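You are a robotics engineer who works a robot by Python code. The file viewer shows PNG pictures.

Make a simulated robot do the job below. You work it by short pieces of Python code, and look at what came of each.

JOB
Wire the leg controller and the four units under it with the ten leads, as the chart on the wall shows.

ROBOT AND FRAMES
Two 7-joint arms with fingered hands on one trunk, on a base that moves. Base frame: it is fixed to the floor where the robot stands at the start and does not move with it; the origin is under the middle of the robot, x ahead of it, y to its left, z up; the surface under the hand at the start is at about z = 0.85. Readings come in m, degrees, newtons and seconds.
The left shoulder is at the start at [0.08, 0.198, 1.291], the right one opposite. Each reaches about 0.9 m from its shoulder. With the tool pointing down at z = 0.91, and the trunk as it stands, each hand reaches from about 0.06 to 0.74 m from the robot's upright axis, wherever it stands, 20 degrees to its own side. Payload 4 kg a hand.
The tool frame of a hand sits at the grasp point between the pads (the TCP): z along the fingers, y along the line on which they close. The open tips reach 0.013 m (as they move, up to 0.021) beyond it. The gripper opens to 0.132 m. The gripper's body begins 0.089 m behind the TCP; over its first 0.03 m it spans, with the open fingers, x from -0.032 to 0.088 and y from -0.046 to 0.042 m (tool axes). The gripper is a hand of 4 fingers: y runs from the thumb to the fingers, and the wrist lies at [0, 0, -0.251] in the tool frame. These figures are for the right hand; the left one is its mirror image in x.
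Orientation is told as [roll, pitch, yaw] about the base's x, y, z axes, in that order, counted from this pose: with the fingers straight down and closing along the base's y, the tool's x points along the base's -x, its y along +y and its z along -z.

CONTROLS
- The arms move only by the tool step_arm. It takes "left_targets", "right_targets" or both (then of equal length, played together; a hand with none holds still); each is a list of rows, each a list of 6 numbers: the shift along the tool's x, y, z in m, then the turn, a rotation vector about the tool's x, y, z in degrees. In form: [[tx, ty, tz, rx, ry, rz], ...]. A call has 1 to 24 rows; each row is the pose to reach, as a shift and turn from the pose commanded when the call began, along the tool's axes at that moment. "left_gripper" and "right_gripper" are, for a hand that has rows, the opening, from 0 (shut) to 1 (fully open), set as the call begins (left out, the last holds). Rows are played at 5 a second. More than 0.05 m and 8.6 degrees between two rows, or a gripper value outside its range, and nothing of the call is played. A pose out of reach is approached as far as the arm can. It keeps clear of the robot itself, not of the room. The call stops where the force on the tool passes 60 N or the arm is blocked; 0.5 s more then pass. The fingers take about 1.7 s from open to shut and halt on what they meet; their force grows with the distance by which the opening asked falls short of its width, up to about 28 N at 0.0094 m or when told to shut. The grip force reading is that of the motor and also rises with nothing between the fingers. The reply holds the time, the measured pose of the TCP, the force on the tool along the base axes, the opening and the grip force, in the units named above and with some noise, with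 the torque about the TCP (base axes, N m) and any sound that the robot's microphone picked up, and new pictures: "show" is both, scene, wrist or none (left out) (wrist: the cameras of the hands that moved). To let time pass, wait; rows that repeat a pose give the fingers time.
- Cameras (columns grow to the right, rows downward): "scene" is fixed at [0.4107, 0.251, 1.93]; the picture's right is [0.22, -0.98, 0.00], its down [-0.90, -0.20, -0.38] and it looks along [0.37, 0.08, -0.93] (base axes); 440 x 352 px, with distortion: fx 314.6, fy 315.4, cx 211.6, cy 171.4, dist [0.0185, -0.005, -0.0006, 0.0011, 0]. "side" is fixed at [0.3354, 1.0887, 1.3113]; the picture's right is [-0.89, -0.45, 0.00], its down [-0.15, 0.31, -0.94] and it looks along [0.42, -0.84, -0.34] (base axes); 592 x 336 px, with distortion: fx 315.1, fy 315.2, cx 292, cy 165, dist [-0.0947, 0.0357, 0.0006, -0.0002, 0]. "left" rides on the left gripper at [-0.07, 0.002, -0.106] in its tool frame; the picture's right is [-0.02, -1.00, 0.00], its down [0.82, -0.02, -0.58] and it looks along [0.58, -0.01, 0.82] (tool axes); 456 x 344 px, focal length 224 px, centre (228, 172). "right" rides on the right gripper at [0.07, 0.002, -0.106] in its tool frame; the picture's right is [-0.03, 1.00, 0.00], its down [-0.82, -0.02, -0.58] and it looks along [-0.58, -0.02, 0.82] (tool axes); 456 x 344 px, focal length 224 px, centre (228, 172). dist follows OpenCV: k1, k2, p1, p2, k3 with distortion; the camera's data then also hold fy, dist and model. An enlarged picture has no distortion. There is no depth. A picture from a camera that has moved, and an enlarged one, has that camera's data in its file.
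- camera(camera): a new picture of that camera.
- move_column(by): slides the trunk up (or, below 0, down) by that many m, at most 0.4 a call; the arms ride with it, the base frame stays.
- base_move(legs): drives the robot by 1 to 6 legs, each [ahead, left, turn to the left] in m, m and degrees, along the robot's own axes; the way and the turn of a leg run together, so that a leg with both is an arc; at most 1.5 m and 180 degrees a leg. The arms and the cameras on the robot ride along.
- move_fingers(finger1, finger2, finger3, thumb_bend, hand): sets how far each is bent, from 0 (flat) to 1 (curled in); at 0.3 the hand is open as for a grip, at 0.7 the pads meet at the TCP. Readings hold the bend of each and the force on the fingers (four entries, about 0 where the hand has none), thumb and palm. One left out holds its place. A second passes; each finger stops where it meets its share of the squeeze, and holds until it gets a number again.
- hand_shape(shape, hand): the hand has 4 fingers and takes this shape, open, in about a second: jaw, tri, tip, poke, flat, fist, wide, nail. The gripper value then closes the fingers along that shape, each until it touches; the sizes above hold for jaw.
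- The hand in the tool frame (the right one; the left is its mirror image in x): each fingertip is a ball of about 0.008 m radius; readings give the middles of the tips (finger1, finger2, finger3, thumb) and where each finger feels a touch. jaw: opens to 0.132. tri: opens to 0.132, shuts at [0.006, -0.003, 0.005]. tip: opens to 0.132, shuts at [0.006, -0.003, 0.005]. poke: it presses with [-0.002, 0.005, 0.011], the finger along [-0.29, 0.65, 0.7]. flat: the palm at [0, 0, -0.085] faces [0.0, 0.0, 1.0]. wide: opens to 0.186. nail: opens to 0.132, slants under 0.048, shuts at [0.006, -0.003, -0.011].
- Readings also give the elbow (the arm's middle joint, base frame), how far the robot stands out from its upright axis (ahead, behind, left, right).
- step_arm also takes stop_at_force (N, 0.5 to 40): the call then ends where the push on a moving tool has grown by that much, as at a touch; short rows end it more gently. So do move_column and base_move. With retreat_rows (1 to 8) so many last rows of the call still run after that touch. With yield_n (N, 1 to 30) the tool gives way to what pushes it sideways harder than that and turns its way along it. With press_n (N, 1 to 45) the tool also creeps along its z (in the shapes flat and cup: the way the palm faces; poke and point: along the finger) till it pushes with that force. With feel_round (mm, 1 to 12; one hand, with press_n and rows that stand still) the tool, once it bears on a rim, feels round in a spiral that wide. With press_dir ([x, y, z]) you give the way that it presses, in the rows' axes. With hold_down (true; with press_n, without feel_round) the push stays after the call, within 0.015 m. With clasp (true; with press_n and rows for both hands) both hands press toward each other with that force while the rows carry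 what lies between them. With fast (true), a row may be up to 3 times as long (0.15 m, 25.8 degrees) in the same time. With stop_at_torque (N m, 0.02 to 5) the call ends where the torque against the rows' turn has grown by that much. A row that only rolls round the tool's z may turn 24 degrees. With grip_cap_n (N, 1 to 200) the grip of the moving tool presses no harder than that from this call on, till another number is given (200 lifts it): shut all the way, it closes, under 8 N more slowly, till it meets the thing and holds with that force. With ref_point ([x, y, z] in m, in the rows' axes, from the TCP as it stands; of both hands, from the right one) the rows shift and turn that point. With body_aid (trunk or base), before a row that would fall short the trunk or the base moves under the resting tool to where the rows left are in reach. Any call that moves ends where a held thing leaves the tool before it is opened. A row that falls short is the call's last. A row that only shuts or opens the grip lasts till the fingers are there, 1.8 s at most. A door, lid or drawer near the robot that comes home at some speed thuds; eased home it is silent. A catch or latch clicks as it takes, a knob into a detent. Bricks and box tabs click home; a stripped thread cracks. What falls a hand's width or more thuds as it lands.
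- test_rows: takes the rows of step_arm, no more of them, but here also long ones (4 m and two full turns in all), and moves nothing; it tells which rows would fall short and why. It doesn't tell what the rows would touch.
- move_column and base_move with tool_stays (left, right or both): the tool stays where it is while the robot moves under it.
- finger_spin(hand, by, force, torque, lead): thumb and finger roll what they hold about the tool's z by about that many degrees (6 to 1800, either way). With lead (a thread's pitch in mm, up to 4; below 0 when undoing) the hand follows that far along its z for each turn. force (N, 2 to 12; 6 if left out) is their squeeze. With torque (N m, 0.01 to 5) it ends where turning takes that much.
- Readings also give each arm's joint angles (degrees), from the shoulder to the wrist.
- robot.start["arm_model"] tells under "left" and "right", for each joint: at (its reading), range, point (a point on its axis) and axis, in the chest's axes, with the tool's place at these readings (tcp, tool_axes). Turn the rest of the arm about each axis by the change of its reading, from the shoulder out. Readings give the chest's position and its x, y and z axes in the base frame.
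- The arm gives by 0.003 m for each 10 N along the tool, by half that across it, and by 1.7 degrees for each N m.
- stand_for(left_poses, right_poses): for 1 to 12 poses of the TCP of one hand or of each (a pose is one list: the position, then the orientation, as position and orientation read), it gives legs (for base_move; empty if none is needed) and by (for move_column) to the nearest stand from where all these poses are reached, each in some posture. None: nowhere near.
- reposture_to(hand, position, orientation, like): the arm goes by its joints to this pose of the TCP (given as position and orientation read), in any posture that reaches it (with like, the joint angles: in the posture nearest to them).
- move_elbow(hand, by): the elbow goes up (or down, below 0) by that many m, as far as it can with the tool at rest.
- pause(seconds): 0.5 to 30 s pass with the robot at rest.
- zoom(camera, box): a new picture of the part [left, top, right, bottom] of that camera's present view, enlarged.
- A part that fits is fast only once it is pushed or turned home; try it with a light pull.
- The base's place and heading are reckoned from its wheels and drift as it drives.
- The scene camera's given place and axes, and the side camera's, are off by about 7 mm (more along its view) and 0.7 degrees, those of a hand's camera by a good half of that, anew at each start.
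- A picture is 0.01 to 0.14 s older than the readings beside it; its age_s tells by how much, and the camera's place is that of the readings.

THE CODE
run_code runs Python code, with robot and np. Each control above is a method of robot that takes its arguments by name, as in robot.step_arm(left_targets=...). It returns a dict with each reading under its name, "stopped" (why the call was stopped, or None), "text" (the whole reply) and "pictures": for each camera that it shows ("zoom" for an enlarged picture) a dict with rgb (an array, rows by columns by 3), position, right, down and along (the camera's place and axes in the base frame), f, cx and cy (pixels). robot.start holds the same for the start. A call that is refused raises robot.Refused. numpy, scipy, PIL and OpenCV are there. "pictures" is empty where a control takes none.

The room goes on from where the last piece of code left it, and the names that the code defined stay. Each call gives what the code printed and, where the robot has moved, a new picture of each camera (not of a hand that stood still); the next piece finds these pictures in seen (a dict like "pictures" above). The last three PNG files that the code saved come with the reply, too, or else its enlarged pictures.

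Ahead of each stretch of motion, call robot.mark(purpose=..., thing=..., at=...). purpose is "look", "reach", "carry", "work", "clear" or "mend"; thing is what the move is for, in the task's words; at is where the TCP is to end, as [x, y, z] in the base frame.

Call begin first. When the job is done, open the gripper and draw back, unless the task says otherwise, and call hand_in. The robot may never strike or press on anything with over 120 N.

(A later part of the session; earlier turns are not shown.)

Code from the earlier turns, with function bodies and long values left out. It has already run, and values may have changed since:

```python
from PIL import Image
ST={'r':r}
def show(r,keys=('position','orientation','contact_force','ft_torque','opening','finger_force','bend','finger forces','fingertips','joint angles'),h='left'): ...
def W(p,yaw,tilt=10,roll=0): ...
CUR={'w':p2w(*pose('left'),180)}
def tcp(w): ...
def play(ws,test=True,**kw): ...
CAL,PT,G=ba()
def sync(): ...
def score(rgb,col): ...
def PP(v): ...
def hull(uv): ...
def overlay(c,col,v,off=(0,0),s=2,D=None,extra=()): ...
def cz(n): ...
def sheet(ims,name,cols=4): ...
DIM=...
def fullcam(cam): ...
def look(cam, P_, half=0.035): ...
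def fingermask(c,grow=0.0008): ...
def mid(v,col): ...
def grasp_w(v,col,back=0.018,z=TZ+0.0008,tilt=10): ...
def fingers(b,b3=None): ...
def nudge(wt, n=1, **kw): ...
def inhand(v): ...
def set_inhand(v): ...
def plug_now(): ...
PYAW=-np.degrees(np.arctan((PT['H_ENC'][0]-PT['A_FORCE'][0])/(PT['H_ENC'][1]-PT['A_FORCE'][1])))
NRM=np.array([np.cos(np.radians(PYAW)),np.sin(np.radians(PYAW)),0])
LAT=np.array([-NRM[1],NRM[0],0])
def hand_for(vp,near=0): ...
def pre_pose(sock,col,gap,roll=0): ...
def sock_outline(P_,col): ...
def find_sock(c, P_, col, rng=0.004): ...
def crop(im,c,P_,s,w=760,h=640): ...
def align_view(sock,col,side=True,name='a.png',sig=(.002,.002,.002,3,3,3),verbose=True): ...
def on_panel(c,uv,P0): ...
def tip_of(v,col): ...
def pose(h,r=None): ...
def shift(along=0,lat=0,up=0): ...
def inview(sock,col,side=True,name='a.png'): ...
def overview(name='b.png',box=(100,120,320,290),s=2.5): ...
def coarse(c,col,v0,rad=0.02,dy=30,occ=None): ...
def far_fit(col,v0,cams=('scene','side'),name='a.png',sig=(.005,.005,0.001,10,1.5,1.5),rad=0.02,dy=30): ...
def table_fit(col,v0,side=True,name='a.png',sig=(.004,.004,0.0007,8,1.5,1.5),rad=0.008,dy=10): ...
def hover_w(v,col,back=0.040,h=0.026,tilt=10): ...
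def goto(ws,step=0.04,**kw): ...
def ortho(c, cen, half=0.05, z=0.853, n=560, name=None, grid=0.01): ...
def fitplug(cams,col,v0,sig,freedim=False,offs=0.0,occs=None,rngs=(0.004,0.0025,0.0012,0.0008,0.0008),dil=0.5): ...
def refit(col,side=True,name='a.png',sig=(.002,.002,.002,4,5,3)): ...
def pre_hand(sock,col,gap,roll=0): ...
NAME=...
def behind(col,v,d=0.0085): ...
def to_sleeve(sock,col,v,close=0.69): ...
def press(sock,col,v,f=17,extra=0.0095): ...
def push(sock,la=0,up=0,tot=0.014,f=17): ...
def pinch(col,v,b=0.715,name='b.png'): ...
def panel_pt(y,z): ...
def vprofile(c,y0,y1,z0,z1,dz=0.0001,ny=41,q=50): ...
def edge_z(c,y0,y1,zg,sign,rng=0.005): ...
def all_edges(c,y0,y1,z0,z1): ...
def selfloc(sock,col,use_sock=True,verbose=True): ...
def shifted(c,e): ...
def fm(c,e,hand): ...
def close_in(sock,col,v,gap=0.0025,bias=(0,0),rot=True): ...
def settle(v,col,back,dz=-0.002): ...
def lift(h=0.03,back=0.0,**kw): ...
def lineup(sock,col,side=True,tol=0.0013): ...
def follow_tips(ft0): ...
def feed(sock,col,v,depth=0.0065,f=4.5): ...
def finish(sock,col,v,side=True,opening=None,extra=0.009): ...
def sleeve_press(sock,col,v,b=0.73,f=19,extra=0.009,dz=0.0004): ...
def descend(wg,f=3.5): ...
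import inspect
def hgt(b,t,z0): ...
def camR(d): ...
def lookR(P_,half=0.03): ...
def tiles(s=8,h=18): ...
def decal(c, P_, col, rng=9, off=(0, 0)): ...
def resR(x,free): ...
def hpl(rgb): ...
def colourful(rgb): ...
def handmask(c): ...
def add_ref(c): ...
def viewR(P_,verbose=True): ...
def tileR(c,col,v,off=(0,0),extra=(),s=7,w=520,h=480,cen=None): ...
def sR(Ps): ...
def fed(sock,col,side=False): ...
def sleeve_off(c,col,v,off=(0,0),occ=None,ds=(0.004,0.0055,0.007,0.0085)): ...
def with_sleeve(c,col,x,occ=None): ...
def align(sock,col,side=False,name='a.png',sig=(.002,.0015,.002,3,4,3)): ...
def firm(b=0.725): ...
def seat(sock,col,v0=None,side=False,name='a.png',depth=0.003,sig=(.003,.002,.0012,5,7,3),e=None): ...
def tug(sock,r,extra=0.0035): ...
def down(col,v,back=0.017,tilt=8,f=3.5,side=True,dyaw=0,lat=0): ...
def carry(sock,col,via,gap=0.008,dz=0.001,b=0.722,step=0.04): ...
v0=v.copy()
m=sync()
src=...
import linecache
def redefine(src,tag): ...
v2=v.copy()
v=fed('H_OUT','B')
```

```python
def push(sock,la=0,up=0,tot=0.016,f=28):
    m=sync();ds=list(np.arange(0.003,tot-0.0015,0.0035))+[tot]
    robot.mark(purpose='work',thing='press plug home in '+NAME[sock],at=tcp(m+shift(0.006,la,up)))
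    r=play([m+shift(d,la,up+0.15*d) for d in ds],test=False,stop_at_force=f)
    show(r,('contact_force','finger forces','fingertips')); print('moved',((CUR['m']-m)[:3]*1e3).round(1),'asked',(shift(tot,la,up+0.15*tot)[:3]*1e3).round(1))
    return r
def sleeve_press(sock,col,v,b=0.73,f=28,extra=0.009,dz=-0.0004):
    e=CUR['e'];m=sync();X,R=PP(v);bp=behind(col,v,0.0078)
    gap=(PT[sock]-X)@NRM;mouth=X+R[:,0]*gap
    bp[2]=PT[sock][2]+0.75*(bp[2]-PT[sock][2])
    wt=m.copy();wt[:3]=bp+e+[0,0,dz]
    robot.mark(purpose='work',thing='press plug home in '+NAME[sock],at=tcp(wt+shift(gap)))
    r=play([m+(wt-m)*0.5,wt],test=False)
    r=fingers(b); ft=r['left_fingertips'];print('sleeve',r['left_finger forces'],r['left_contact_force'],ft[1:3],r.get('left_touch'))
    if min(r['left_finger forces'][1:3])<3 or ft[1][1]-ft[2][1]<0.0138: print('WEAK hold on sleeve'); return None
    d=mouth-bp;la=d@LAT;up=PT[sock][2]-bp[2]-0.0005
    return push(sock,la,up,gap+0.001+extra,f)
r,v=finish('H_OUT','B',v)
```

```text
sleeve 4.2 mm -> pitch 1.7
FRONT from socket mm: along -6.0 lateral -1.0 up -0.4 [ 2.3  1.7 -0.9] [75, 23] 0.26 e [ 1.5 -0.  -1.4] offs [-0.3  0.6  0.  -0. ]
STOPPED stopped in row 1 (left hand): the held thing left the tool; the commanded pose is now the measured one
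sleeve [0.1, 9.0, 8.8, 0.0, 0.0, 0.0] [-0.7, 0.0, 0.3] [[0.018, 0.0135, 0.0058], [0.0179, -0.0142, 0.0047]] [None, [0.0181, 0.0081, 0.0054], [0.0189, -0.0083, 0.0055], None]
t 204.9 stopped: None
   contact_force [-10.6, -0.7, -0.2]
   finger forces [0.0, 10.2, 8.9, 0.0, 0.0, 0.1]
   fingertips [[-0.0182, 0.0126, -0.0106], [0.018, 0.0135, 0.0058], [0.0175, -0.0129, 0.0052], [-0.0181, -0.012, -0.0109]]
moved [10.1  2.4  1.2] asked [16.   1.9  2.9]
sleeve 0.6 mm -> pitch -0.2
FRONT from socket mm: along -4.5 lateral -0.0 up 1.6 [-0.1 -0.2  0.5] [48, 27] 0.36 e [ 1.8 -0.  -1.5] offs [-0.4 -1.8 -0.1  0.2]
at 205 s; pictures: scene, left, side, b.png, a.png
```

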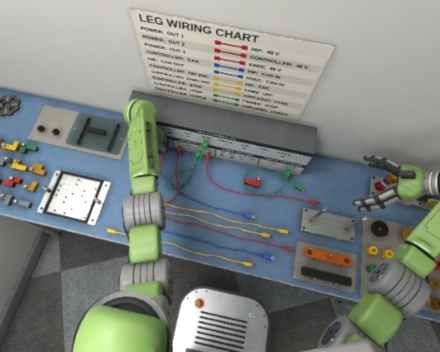

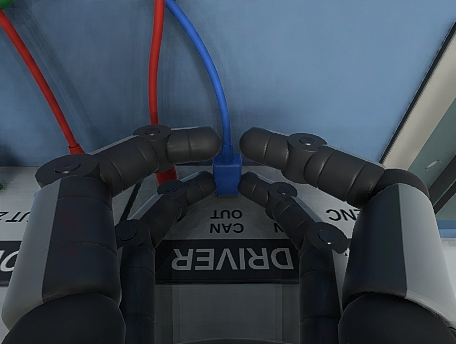

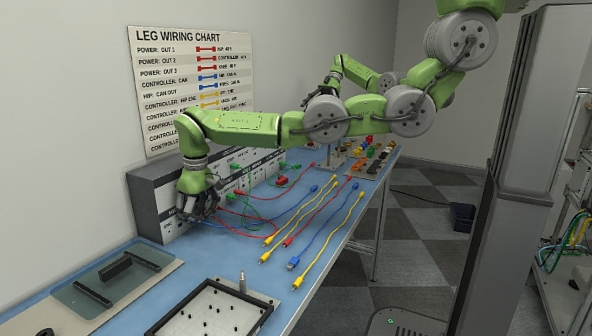

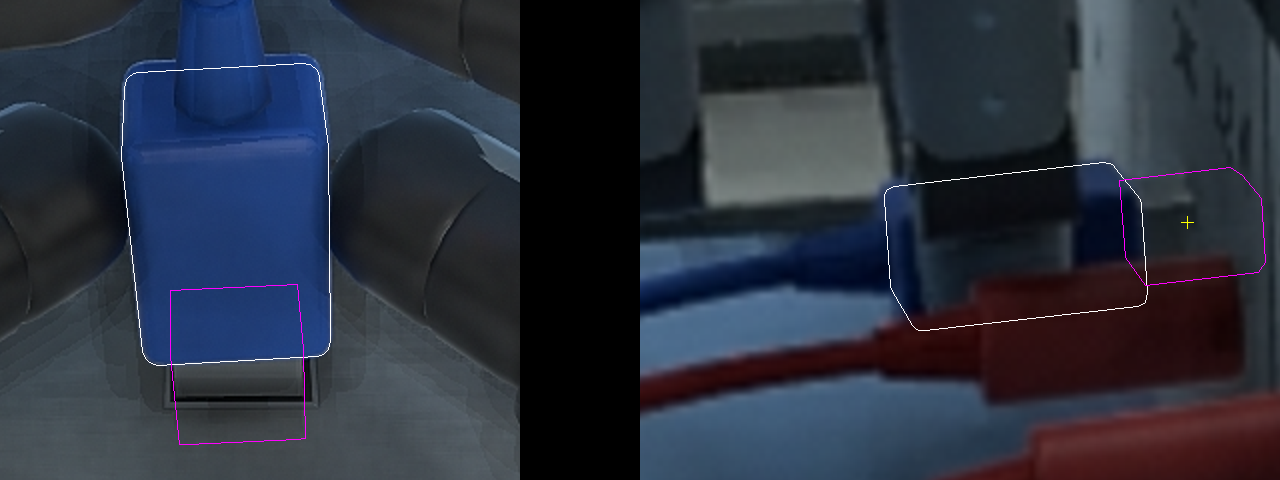

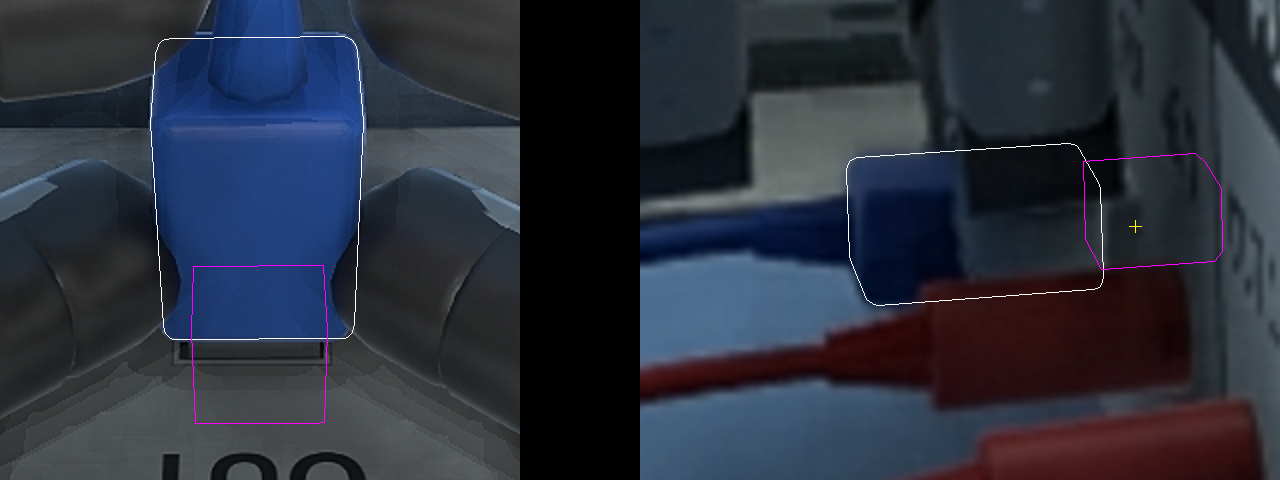

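```python
src=inspect.getsource(finish).replace("(0.64 if DIM[col]['box'] else 0.65)","(0.63 if DIM[col]['box'] else 0.645)");redefine(src,'finish')
def sleeve_press(sock,col,v,b=0.73,f=28,extra=0.009,dz=-0.0004):
    e=CUR['e'];m=sync();X,R=PP(v);bp=behind(col,v,0.0078)
    gap=(PT[sock]-X)@NRM;mouth=X+R[:,0]*gap
    bp[2]=PT[sock][2]+0.75*(bp[2]-PT[sock][2])
    wt=m.copy();wt[:3]=bp+e+[0,0,dz]
    robot.mark(purpose='work',thing='press plug home in '+NAME[sock],at=tcp(wt+shift(gap)))
    r=play([m+(wt-m)*0.5,wt],test=False)
    if r['stopped']:
        if 'held thing' not in r['stopped']: return None
        r=play([wt],test=False)
    if np.linalg.norm((CUR['m']-wt)[:3])>0.0035: print('not at the sleeve',(CUR['m']-wt)[:3]);return None
    r=fingers(b); ft=r['left_fingertips'];print('sleeve',r['left_finger forces'],r['left_contact_force'],ft[1:3],r.get('left_touch'))
    if min(r['left_finger forces'][1:3])<3 or not 0.0138<ft[1][1]-ft[2][1]<0.021: print('WEAK hold on sleeve'); return None
    d=mouth-bp;la=d@LAT;up=PT[sock][2]-bp[2]-0.0005
    return push(sock,la,up,gap+0.001+extra,f)
m=CUR['w'].copy();robot.mark(purpose='mend',thing='blue plug in HIP CAN OUT',at=tcp(m+shift(-0.007)))
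r=play([m+shift(-0.007,0,-0.001)],test=False);print(r['left_contact_force'])
r,v=finish('H_OUT','B',np.r_[PT['H_OUT']-NRM*0.005,PYAW,2,0])
```

```text
[-4.1, -1.5, 1.6]
sleeve 0.6 mm -> pitch 1.1
FRONT from socket mm: along -4.7 lateral 0.4 up 1.5 [-0.9  1.1 -0.4] [89, 23] 0.33 e [ 2.2 -0.  -1.1] offs [-0.3 -1.4 -0.1  0.1]
sleeve [0.0, 8.3, 8.6, 0.0, 0.0, 0.0] [-3.6, 0.1, -0.7] [[0.0186, 0.0091, 0.0038], [0.0171, -0.0075, 0.0043]] [None, [0.0193, 0.0042, 0.004], [0.0204, -0.0037, 0.0037], None]
t 209.7 stopped: None
   contact_force [-21.6, -1.1, 1.0]
   finger forces [0.0, 13.9, 16.2, 0.1, 0.1, 0.1]
   fingertips [[-0.0182, 0.0126, -0.0106], [0.0175, 0.0099, 0.0048], [0.0171, -0.0075, 0.0043], [-0.0181, -0.012, -0.0109]]
  >> heard: snap
moved [ 4.5  3.3 -2.2] asked [14.7 -0.2  1.1]
no sleeve seen
FRONT from socket mm: along 0.0 lateral 1.0 up 0.1 [-0.9  0.3 -0.4] [68, 36] 0.16 e [ 1.2 -0.  -1.3] offs [ 0.3  0.6  0.  -0. ]
at 210 s; pictures: scene, left, side, b.png, a.png
```

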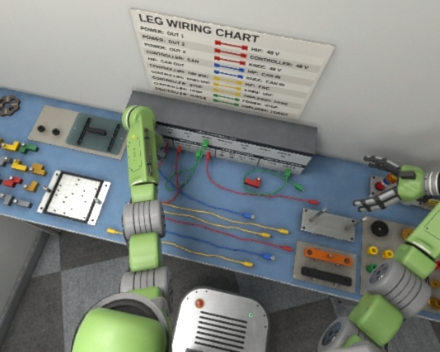

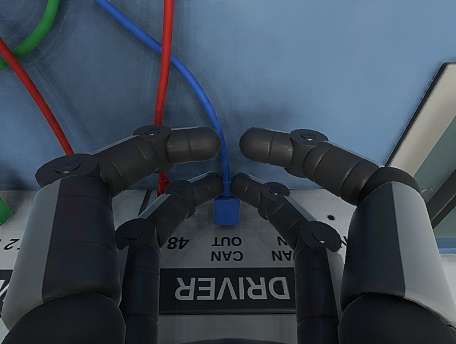

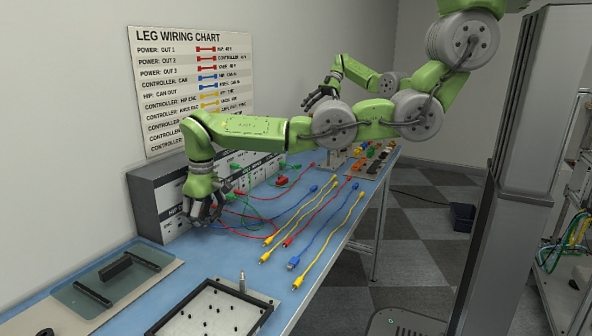

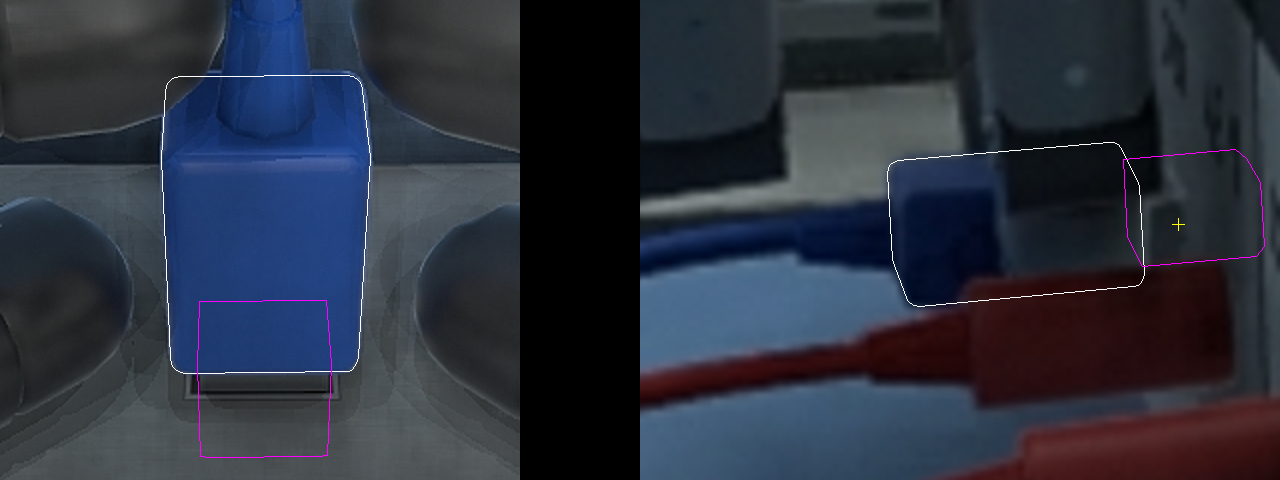

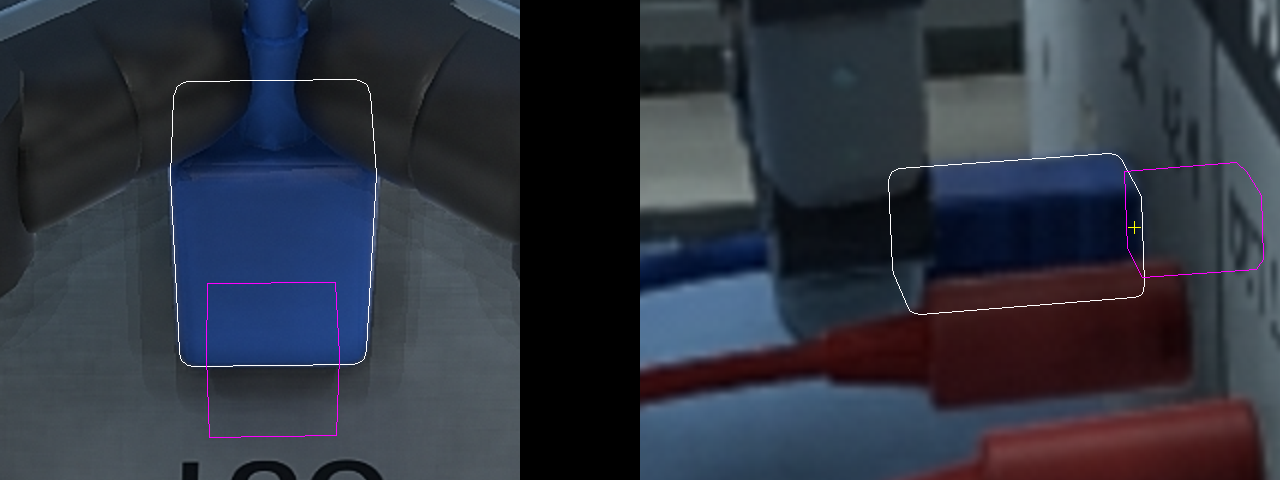

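```python
r=tug('H_OUT',r,0.0025)
v=seat('H_OUT','B',np.r_[PT['H_OUT']-NRM*0.0005,PYAW,1,0],name='c.png')
sc,s=overview('b.png',(100,120,320,290),2.5)
vB=far_fit('B',np.r_[0.712,0.16,0.857,-90,0,0],rad=0.03,dy=25)
```

```text
pull [3.6, -0.3, -2.8] [5.6, 5.1] []
no sleeve seen
FRONT from socket mm: along -0.1 lateral -0.3 up 0.6 [-0.6 -1.7 -0.4] [67, 46] 0.16 e [ 0.7 -0.  -1.4] offs [-0.1  0.1  0.   0. ]
plug [  0.7084   0.1516   0.8571 -91.5037   0.5145   0.7361] edges [99, 102] res 0.19 q 0.44
at 211 s; pictures: scene, right, side, c.png, b.png, a.png
```

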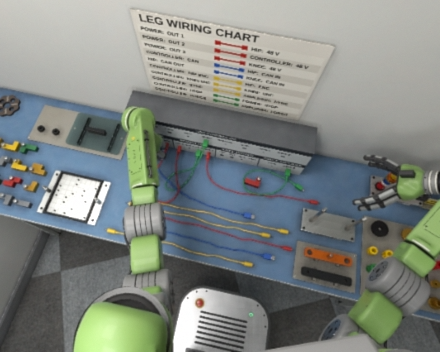

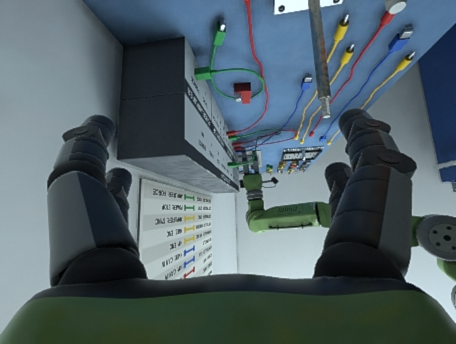

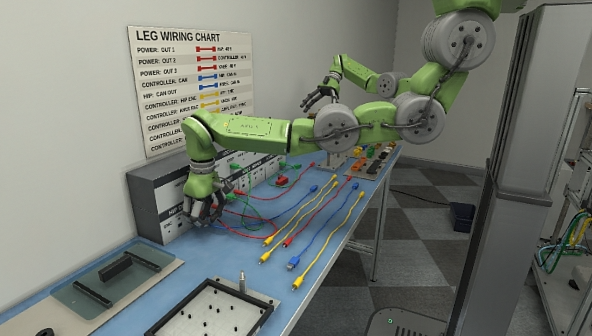

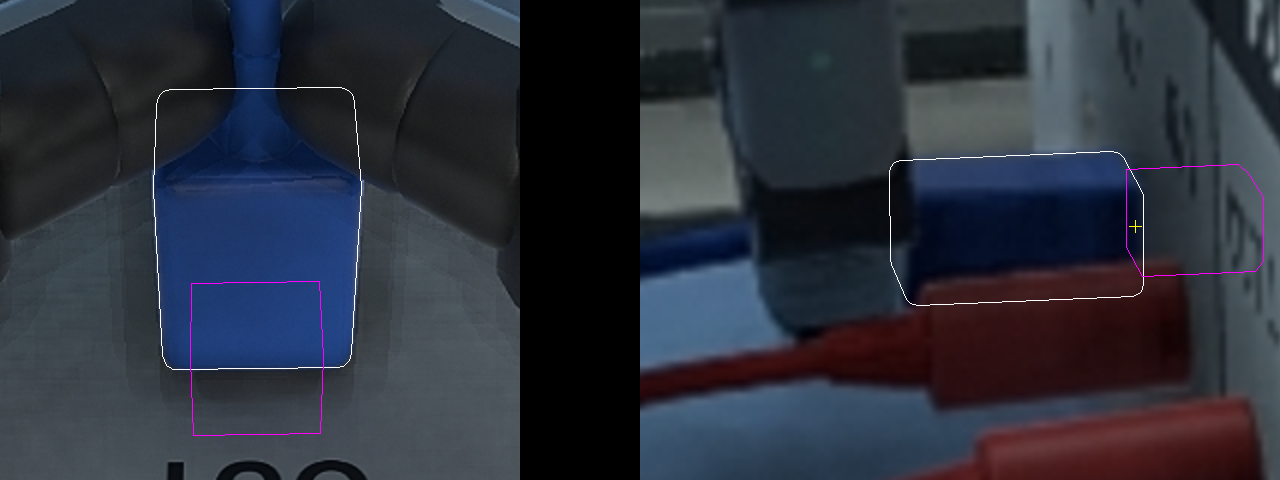

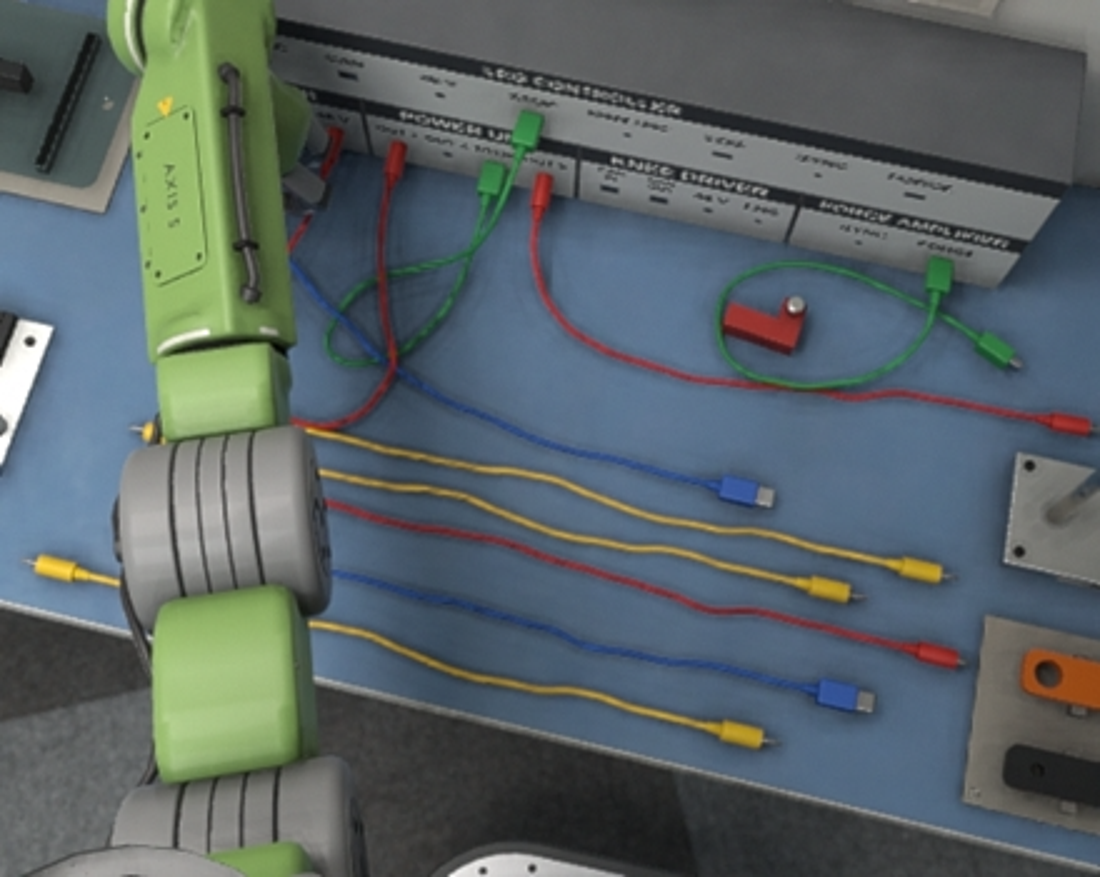

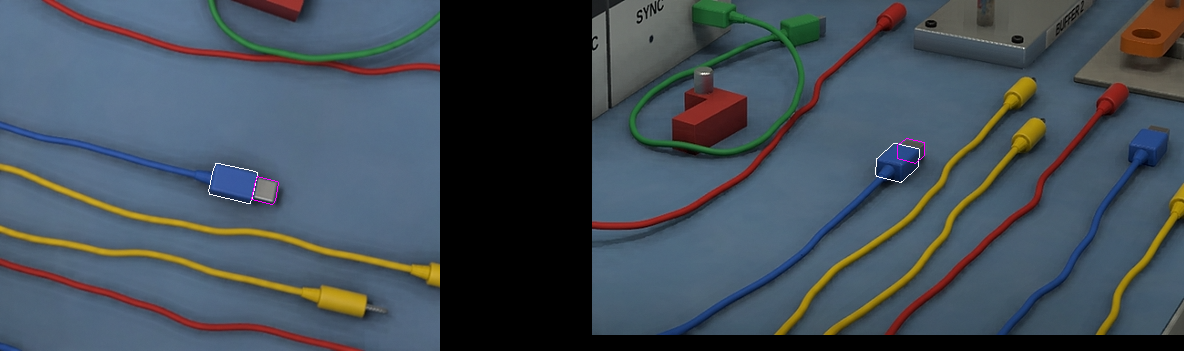

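```python
def go_pick(col,v0,b,via,thing,prev,tilt=8,hb=0.026,side=True):
    m=sync();robot.mark(purpose='clear',thing=prev,at=tcp(m+[-0.01,0,0.03,0,0,0]))
    fingers(b);m=sync();wh=hover_w(v0,col,back=hb,h=0.028,tilt=tilt)
    robot.mark(purpose='reach',thing=thing,at=tcp(grasp_w(v0,col,tilt=tilt)))
    r=goto(via(m,wh)+[wh]);print(r['left_contact_force'])
    return table_fit(col,v0,side=side,rad=0.005,dy=5)
v=go_pick('B',vB,0.638,lambda m,wh:[m+[-0.010,0.0,0.04,0,0,0],W([0.75,0.47,0.94],-25,8),W([0.715,0.27,0.925],-75,8)],'blue lead, plug for KNEE CAN IN','blue plug in HIP CAN OUT')
```

```text
[-0.1, -1.4, 1.2]
plug [  0.7093   0.1519   0.8571 -91.6124   2.3845  -0.091 ] edges [71, 62] res 0.24 offs [ 2.2 -0.3]
at 215 s; pictures: scene, left, side, a.png
```

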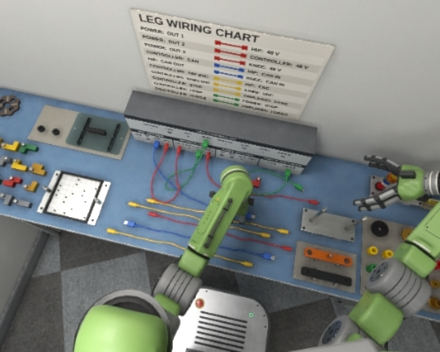

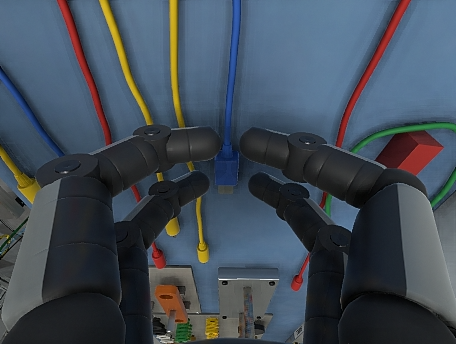

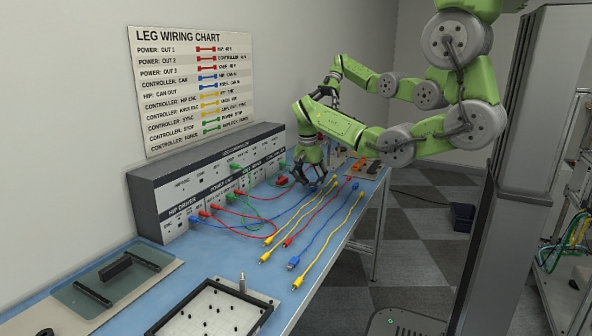

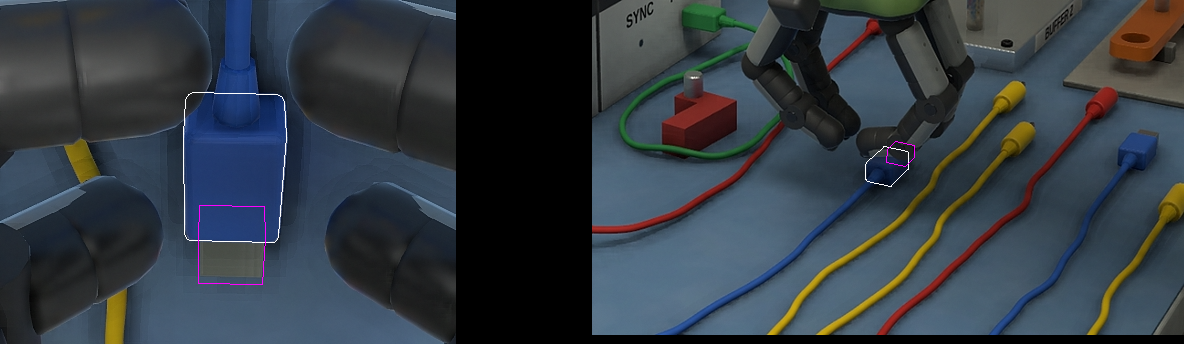

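```python
DIM['B'].update(nl=0.0123,nh=0.0081,L=0.0253)
for k in('H_IN','C_CAN','P_2'): add_ref(viewR(PT[k]))
v[4]=0
v,ok=down('B',v,0.017,8)
if ok: v=pinch('B',v,0.72)
```

```text
right view: shift px [2.5 1.1] n 2318 corr 0.92
right view: shift px [2.7 1.2] n 3034 corr 0.81
right view: shift px [2.7 1.5] n 2975 corr 0.93
STOPPED stopped in row 5 (left hand): the force on the tool changed by as much as was asked; the commanded pose now lies on the row's line, as far along as the tool got
down at [  0.7079   0.1707   0.8598 -91.4733   7.9378  -0.0351] [0.7, 0.4, 0.6] [0.1, 1.4, 0.1, 0.0, 0.0, 0.1] [None, [0.0131, 0.0189, 0.0157], None, None]
plug [  0.7085   0.1518   0.8572 -91.4413   4.2748  -0.2734] edges [83, 28] res 0.25 offs [ 0.2 -0.9]
inhand [18.9  1.1 -2.7] 0.0
pinch [0.0, 8.0, 5.3, 0.1, 0.0, 0.0] [[0.0178, 0.0175, 0.0057], [0.0183, -0.0113, 0.0062]] [-0.2, 0.4, 3.5]
plug [  0.7067   0.1497   0.8574 -92.0859   5.3061   0.4867] edges [59, 28] res 0.24 offs [0.6 0.7]
inhand (array([ 0.02  , -0.0019, -0.0041]), np.float64(-0.6290041649672276))
at 219 s; pictures: scene, left, side, a.png, b.png
```

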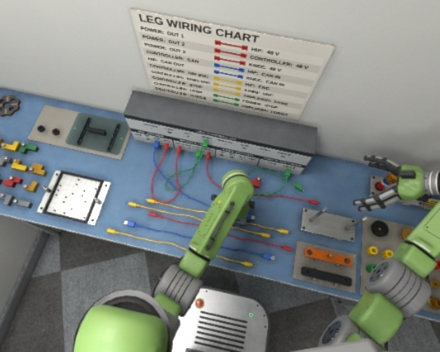

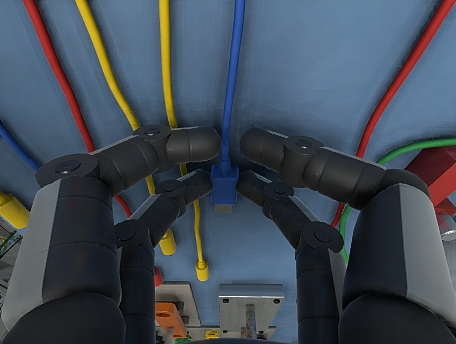

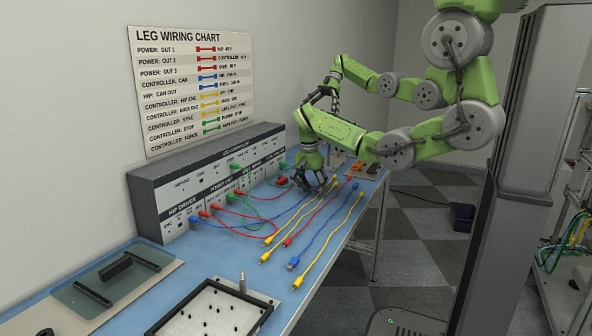

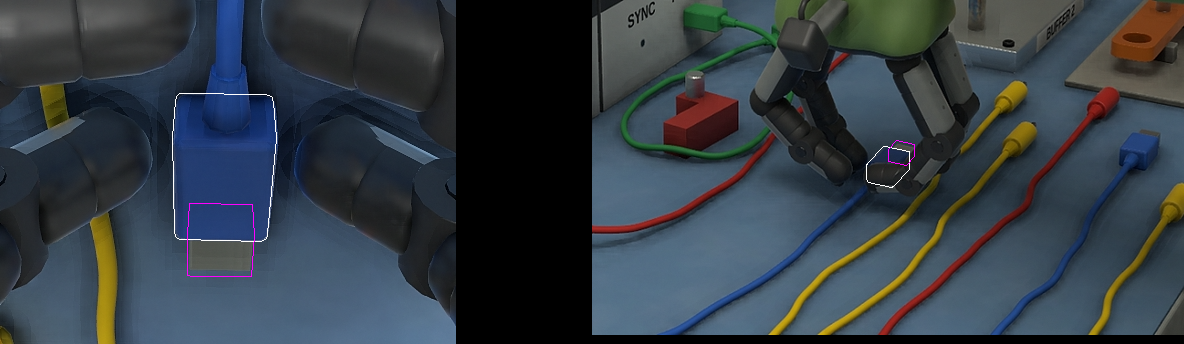

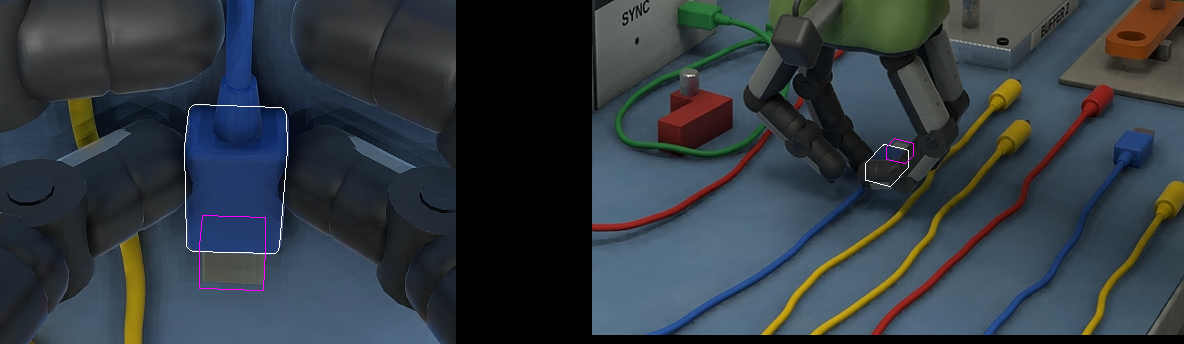

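```python
v0=v.copy();v0[4]=0;set_inhand(v0)
m=sync()
v=carry('K_IN','B',lambda wt:[m+[0.0,0.004,0.022,0,0,0],W([0.735,0.215,0.895],-60,8),W([0.80,0.277,0.895],-14,8)],gap=0.016,dz=0.0005)
```

```text
arrived [-0.8, 0.3, 0.0] [0.1, 4.9, 4.7, 0.0, 0.0, 0.0] [[0.0174, 0.0181, 0.0069], [0.0177, -0.0109, 0.0065]] [ 0.8579  0.2993  0.8857 -0.27    8.0888 -0.539 ]
firm [7.3, 7.4] [[0.0177, 0.0163, 0.0071], [0.0187, -0.0126, 0.0054]]
selfloc [-0.22, -0.5, ('sock', np.float64(-0.03))] area 1.0 e mm [ 1.   0.6 -0.7]
sleeve -0.1 mm -> pitch 1.3
angles [-0.8  1.3  3.5] moved in hand [-0.2 -0.4  0. ] [0.2 1.1 3. ] [42, 44] 0.22 right off [ 0.1 -0.2] [-0.41 -0.06]
TIP from socket mm: along -18.4 lateral 0.5 up 0.7
at 223 s; pictures: scene, left, side, a.png
```

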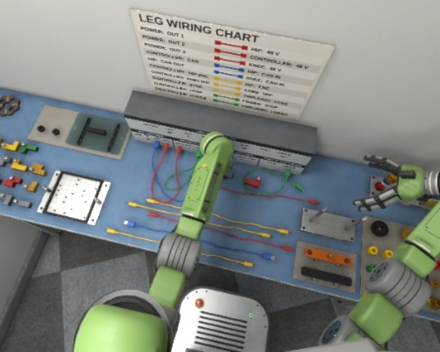

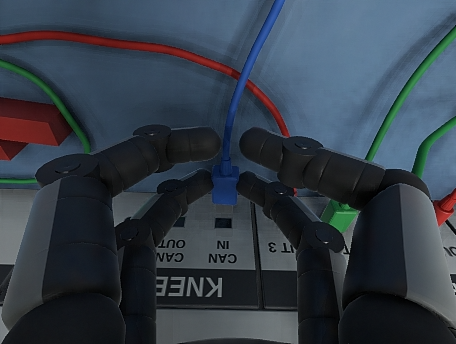

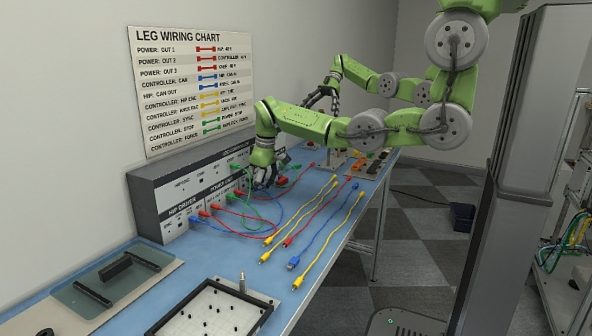

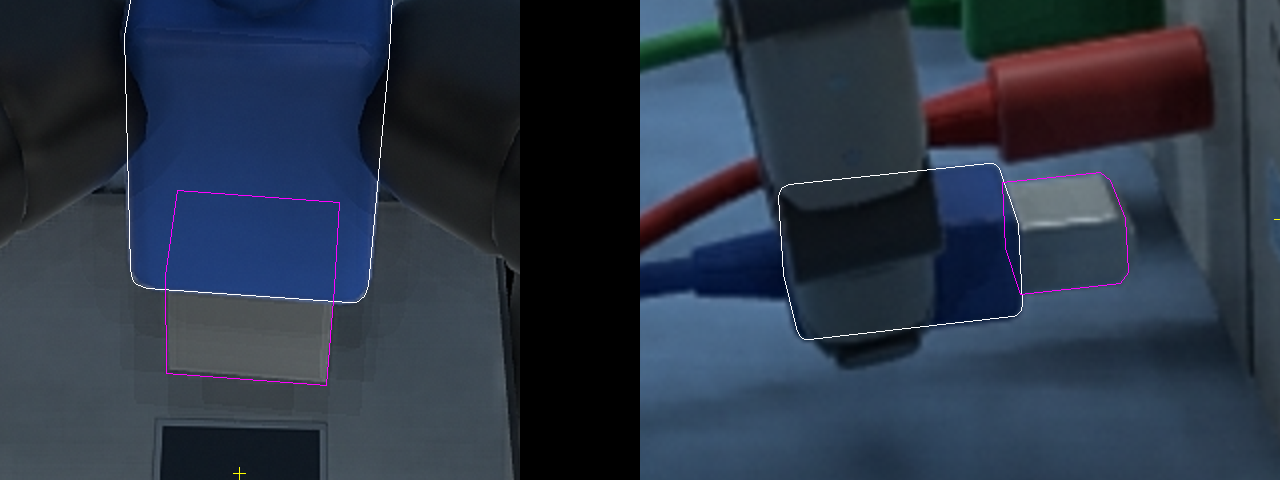

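```python
r=close_in('K_IN','B',v,0.004)
v,S=align('K_IN','B',name='b.png')
e=tip_of(v,'B')-S
if not r['stopped'] and max(abs(e@LAT),abs(e[2]))<0.0018:
    r=feed('K_IN','B',v,depth=0.009,f=6);v=fed('K_IN','B')
```

```text
asked [14.4 -0.7 -0.7] [0.4, -0.2, 0.3]
selfloc [0.43, 0.07] area 0.59 e mm [ 1.2 -0.  -0.2]
sleeve 0.4 mm -> pitch 1.1
angles [-0.5  1.1  3.5] moved in hand [-0.1  0.1  0.1] [ 0.3 -0.1  0.5] [53, 45] 0.21 right off [ 0.1 -0.1] [-0.39 -0.02]
TIP from socket mm: along -3.3 lateral -0.0 up -1.0
STOPPED stopped in row 4 (left hand): the force on the tool changed by as much as was asked; the commanded pose now lies on the row's line, as far along as the tool got
feed [-2.0, 0.3, 0.9] [7.5, 7.8] moved [6.6 0.1 0.3] asked [12.3 -0.2  1. ]
sleeve 1.4 mm -> pitch 2.5
FRONT from socket mm: along -10.3 lateral 0.0 up -0.1 [-1.4  2.5  2.1] [66, 41] 0.21 e [ 1.7 -0.  -0.3] offs [ 0.   1.3  0.  -0. ]
at 225 s; pictures: scene, left, side, b.png, a.png
```

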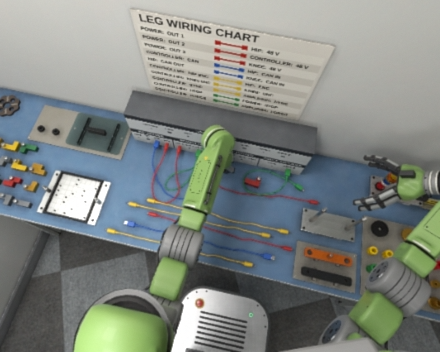

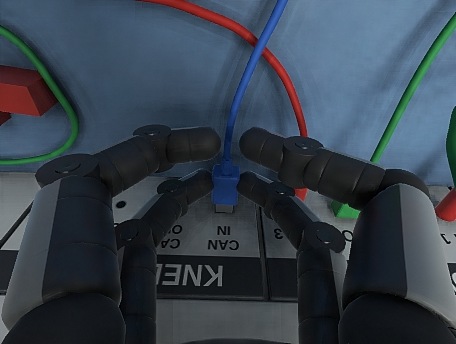

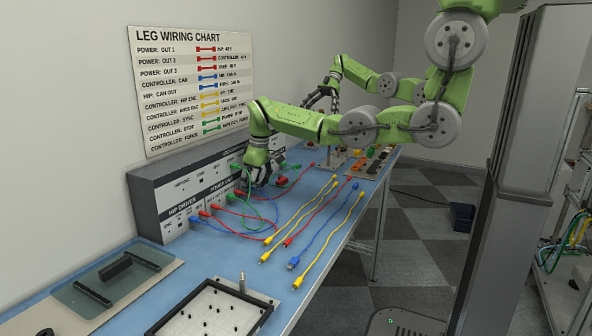

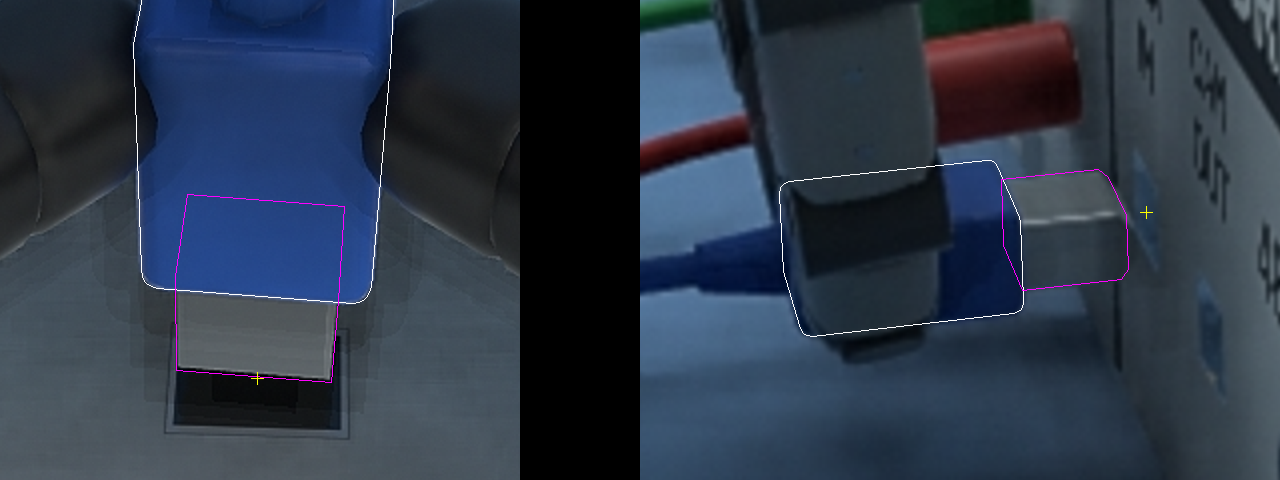

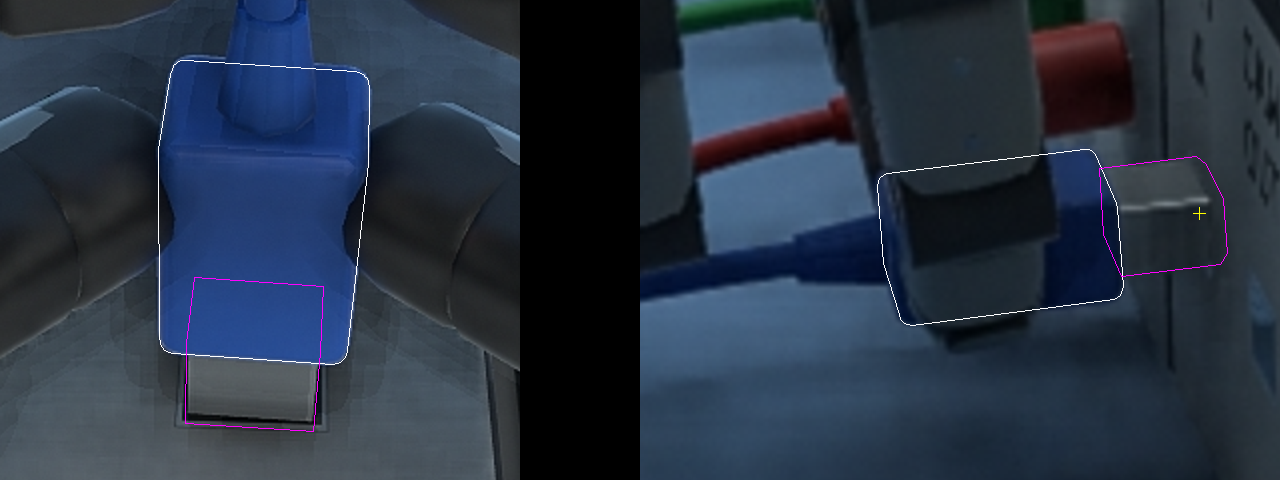

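```python
c=look('side',PT['C_STOP']-NRM*0.03-[0,0.02,0.02],0.05);Image.fromarray(c['rgb']).resize((1184,672),Image.BICUBIC).save('a.png')
c=look('scene',PT['C_STOP']-NRM*0.03-[0,0.02,0.0],0.05);Image.fromarray(c['rgb']).resize((880,704),Image.BICUBIC).save('b.png')
print(ST['r']['left_ft_torque'],ST['r']['left_contact_force'],ST['r']['left_finger forces'],sync())
```

```text
[-0.02, 0.01, 0.01] [-2.0, 0.3, 0.9] [0.1, 7.5, 7.8, 0.1, 0.0, 0.1] [ 0.8787  0.2983  0.8843 -0.3249  8.2211 -0.5995]
at 225 s; pictures: a.png, b.png
```

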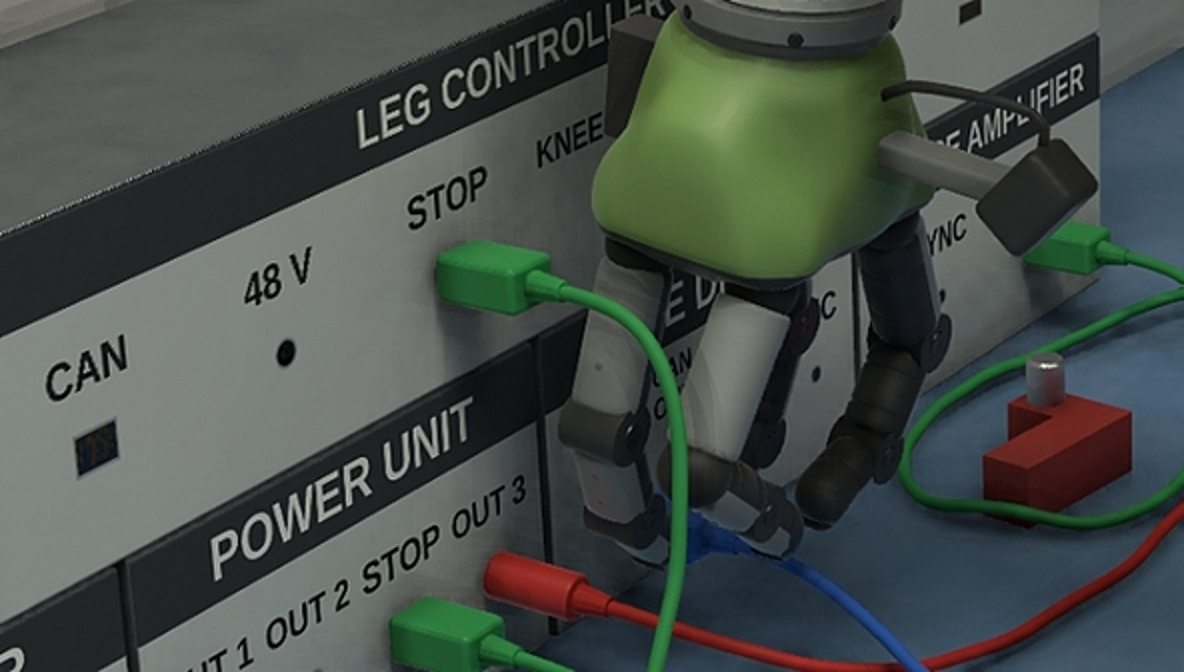

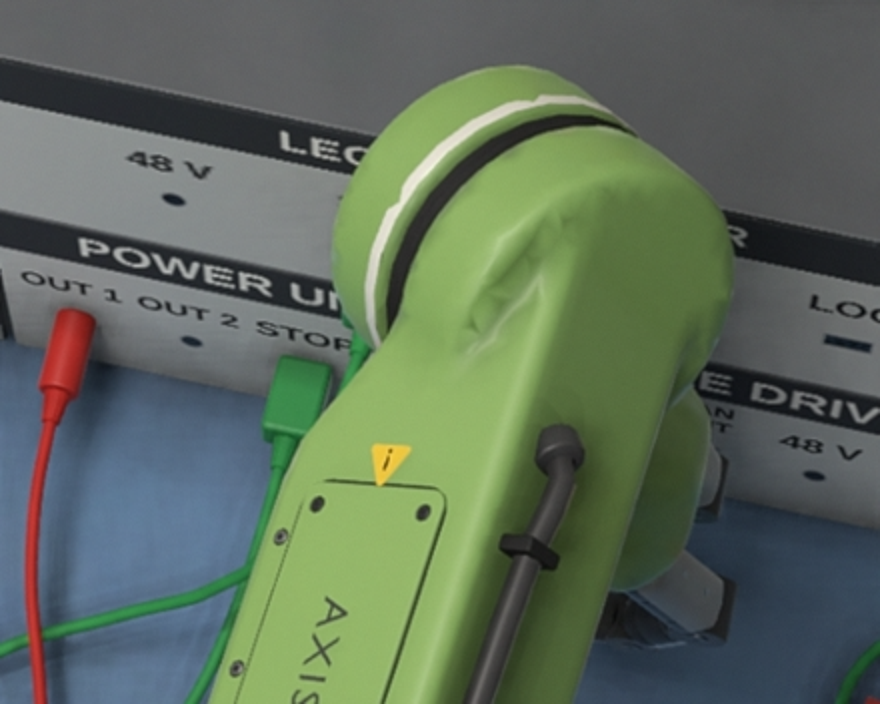

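```python
m=sync();ro=np.array([0,0,0,0,0,-2.8])
robot.mark(purpose='work',thing='plug into '+NAME['K_IN'],at=tcp(m+shift(0.005)))
r=play([m+ro+shift(0.0,0,0.0007),m+ro+shift(0.003,0,0.0009),m+ro+shift(0.0075,0,0.001)],test=False,stop_at_force=5.5)
print(r['left_contact_force'],r['left_finger forces'],((CUR['m']-m)[:3]*1e3).round(1))
v=seat('K_IN','B',np.r_[PT['K_IN']-NRM*0.007,PYAW,1,0])
```

```text
STOPPED stopped in row 3 (left hand): the force on the tool changed by as much as was asked; the commanded pose now lies on the row's line, as far along as the tool got
[-2.0, 0.3, -0.5] [0.0, 7.6, 7.8, 0.1, 0.0, 0.0] [4.2 0.6 1.6]
sleeve 1.2 mm -> pitch -0.5
FRONT from socket mm: along -5.4 lateral 0.6 up 0.2 [-0.8 -0.5 -0.2] [67, 43] 0.22 e [ 1.1 -0.  -0.4] offs [ 0.2  1.7  0.  -0.1]
at 226 s; pictures: scene, left, side, a.png
```

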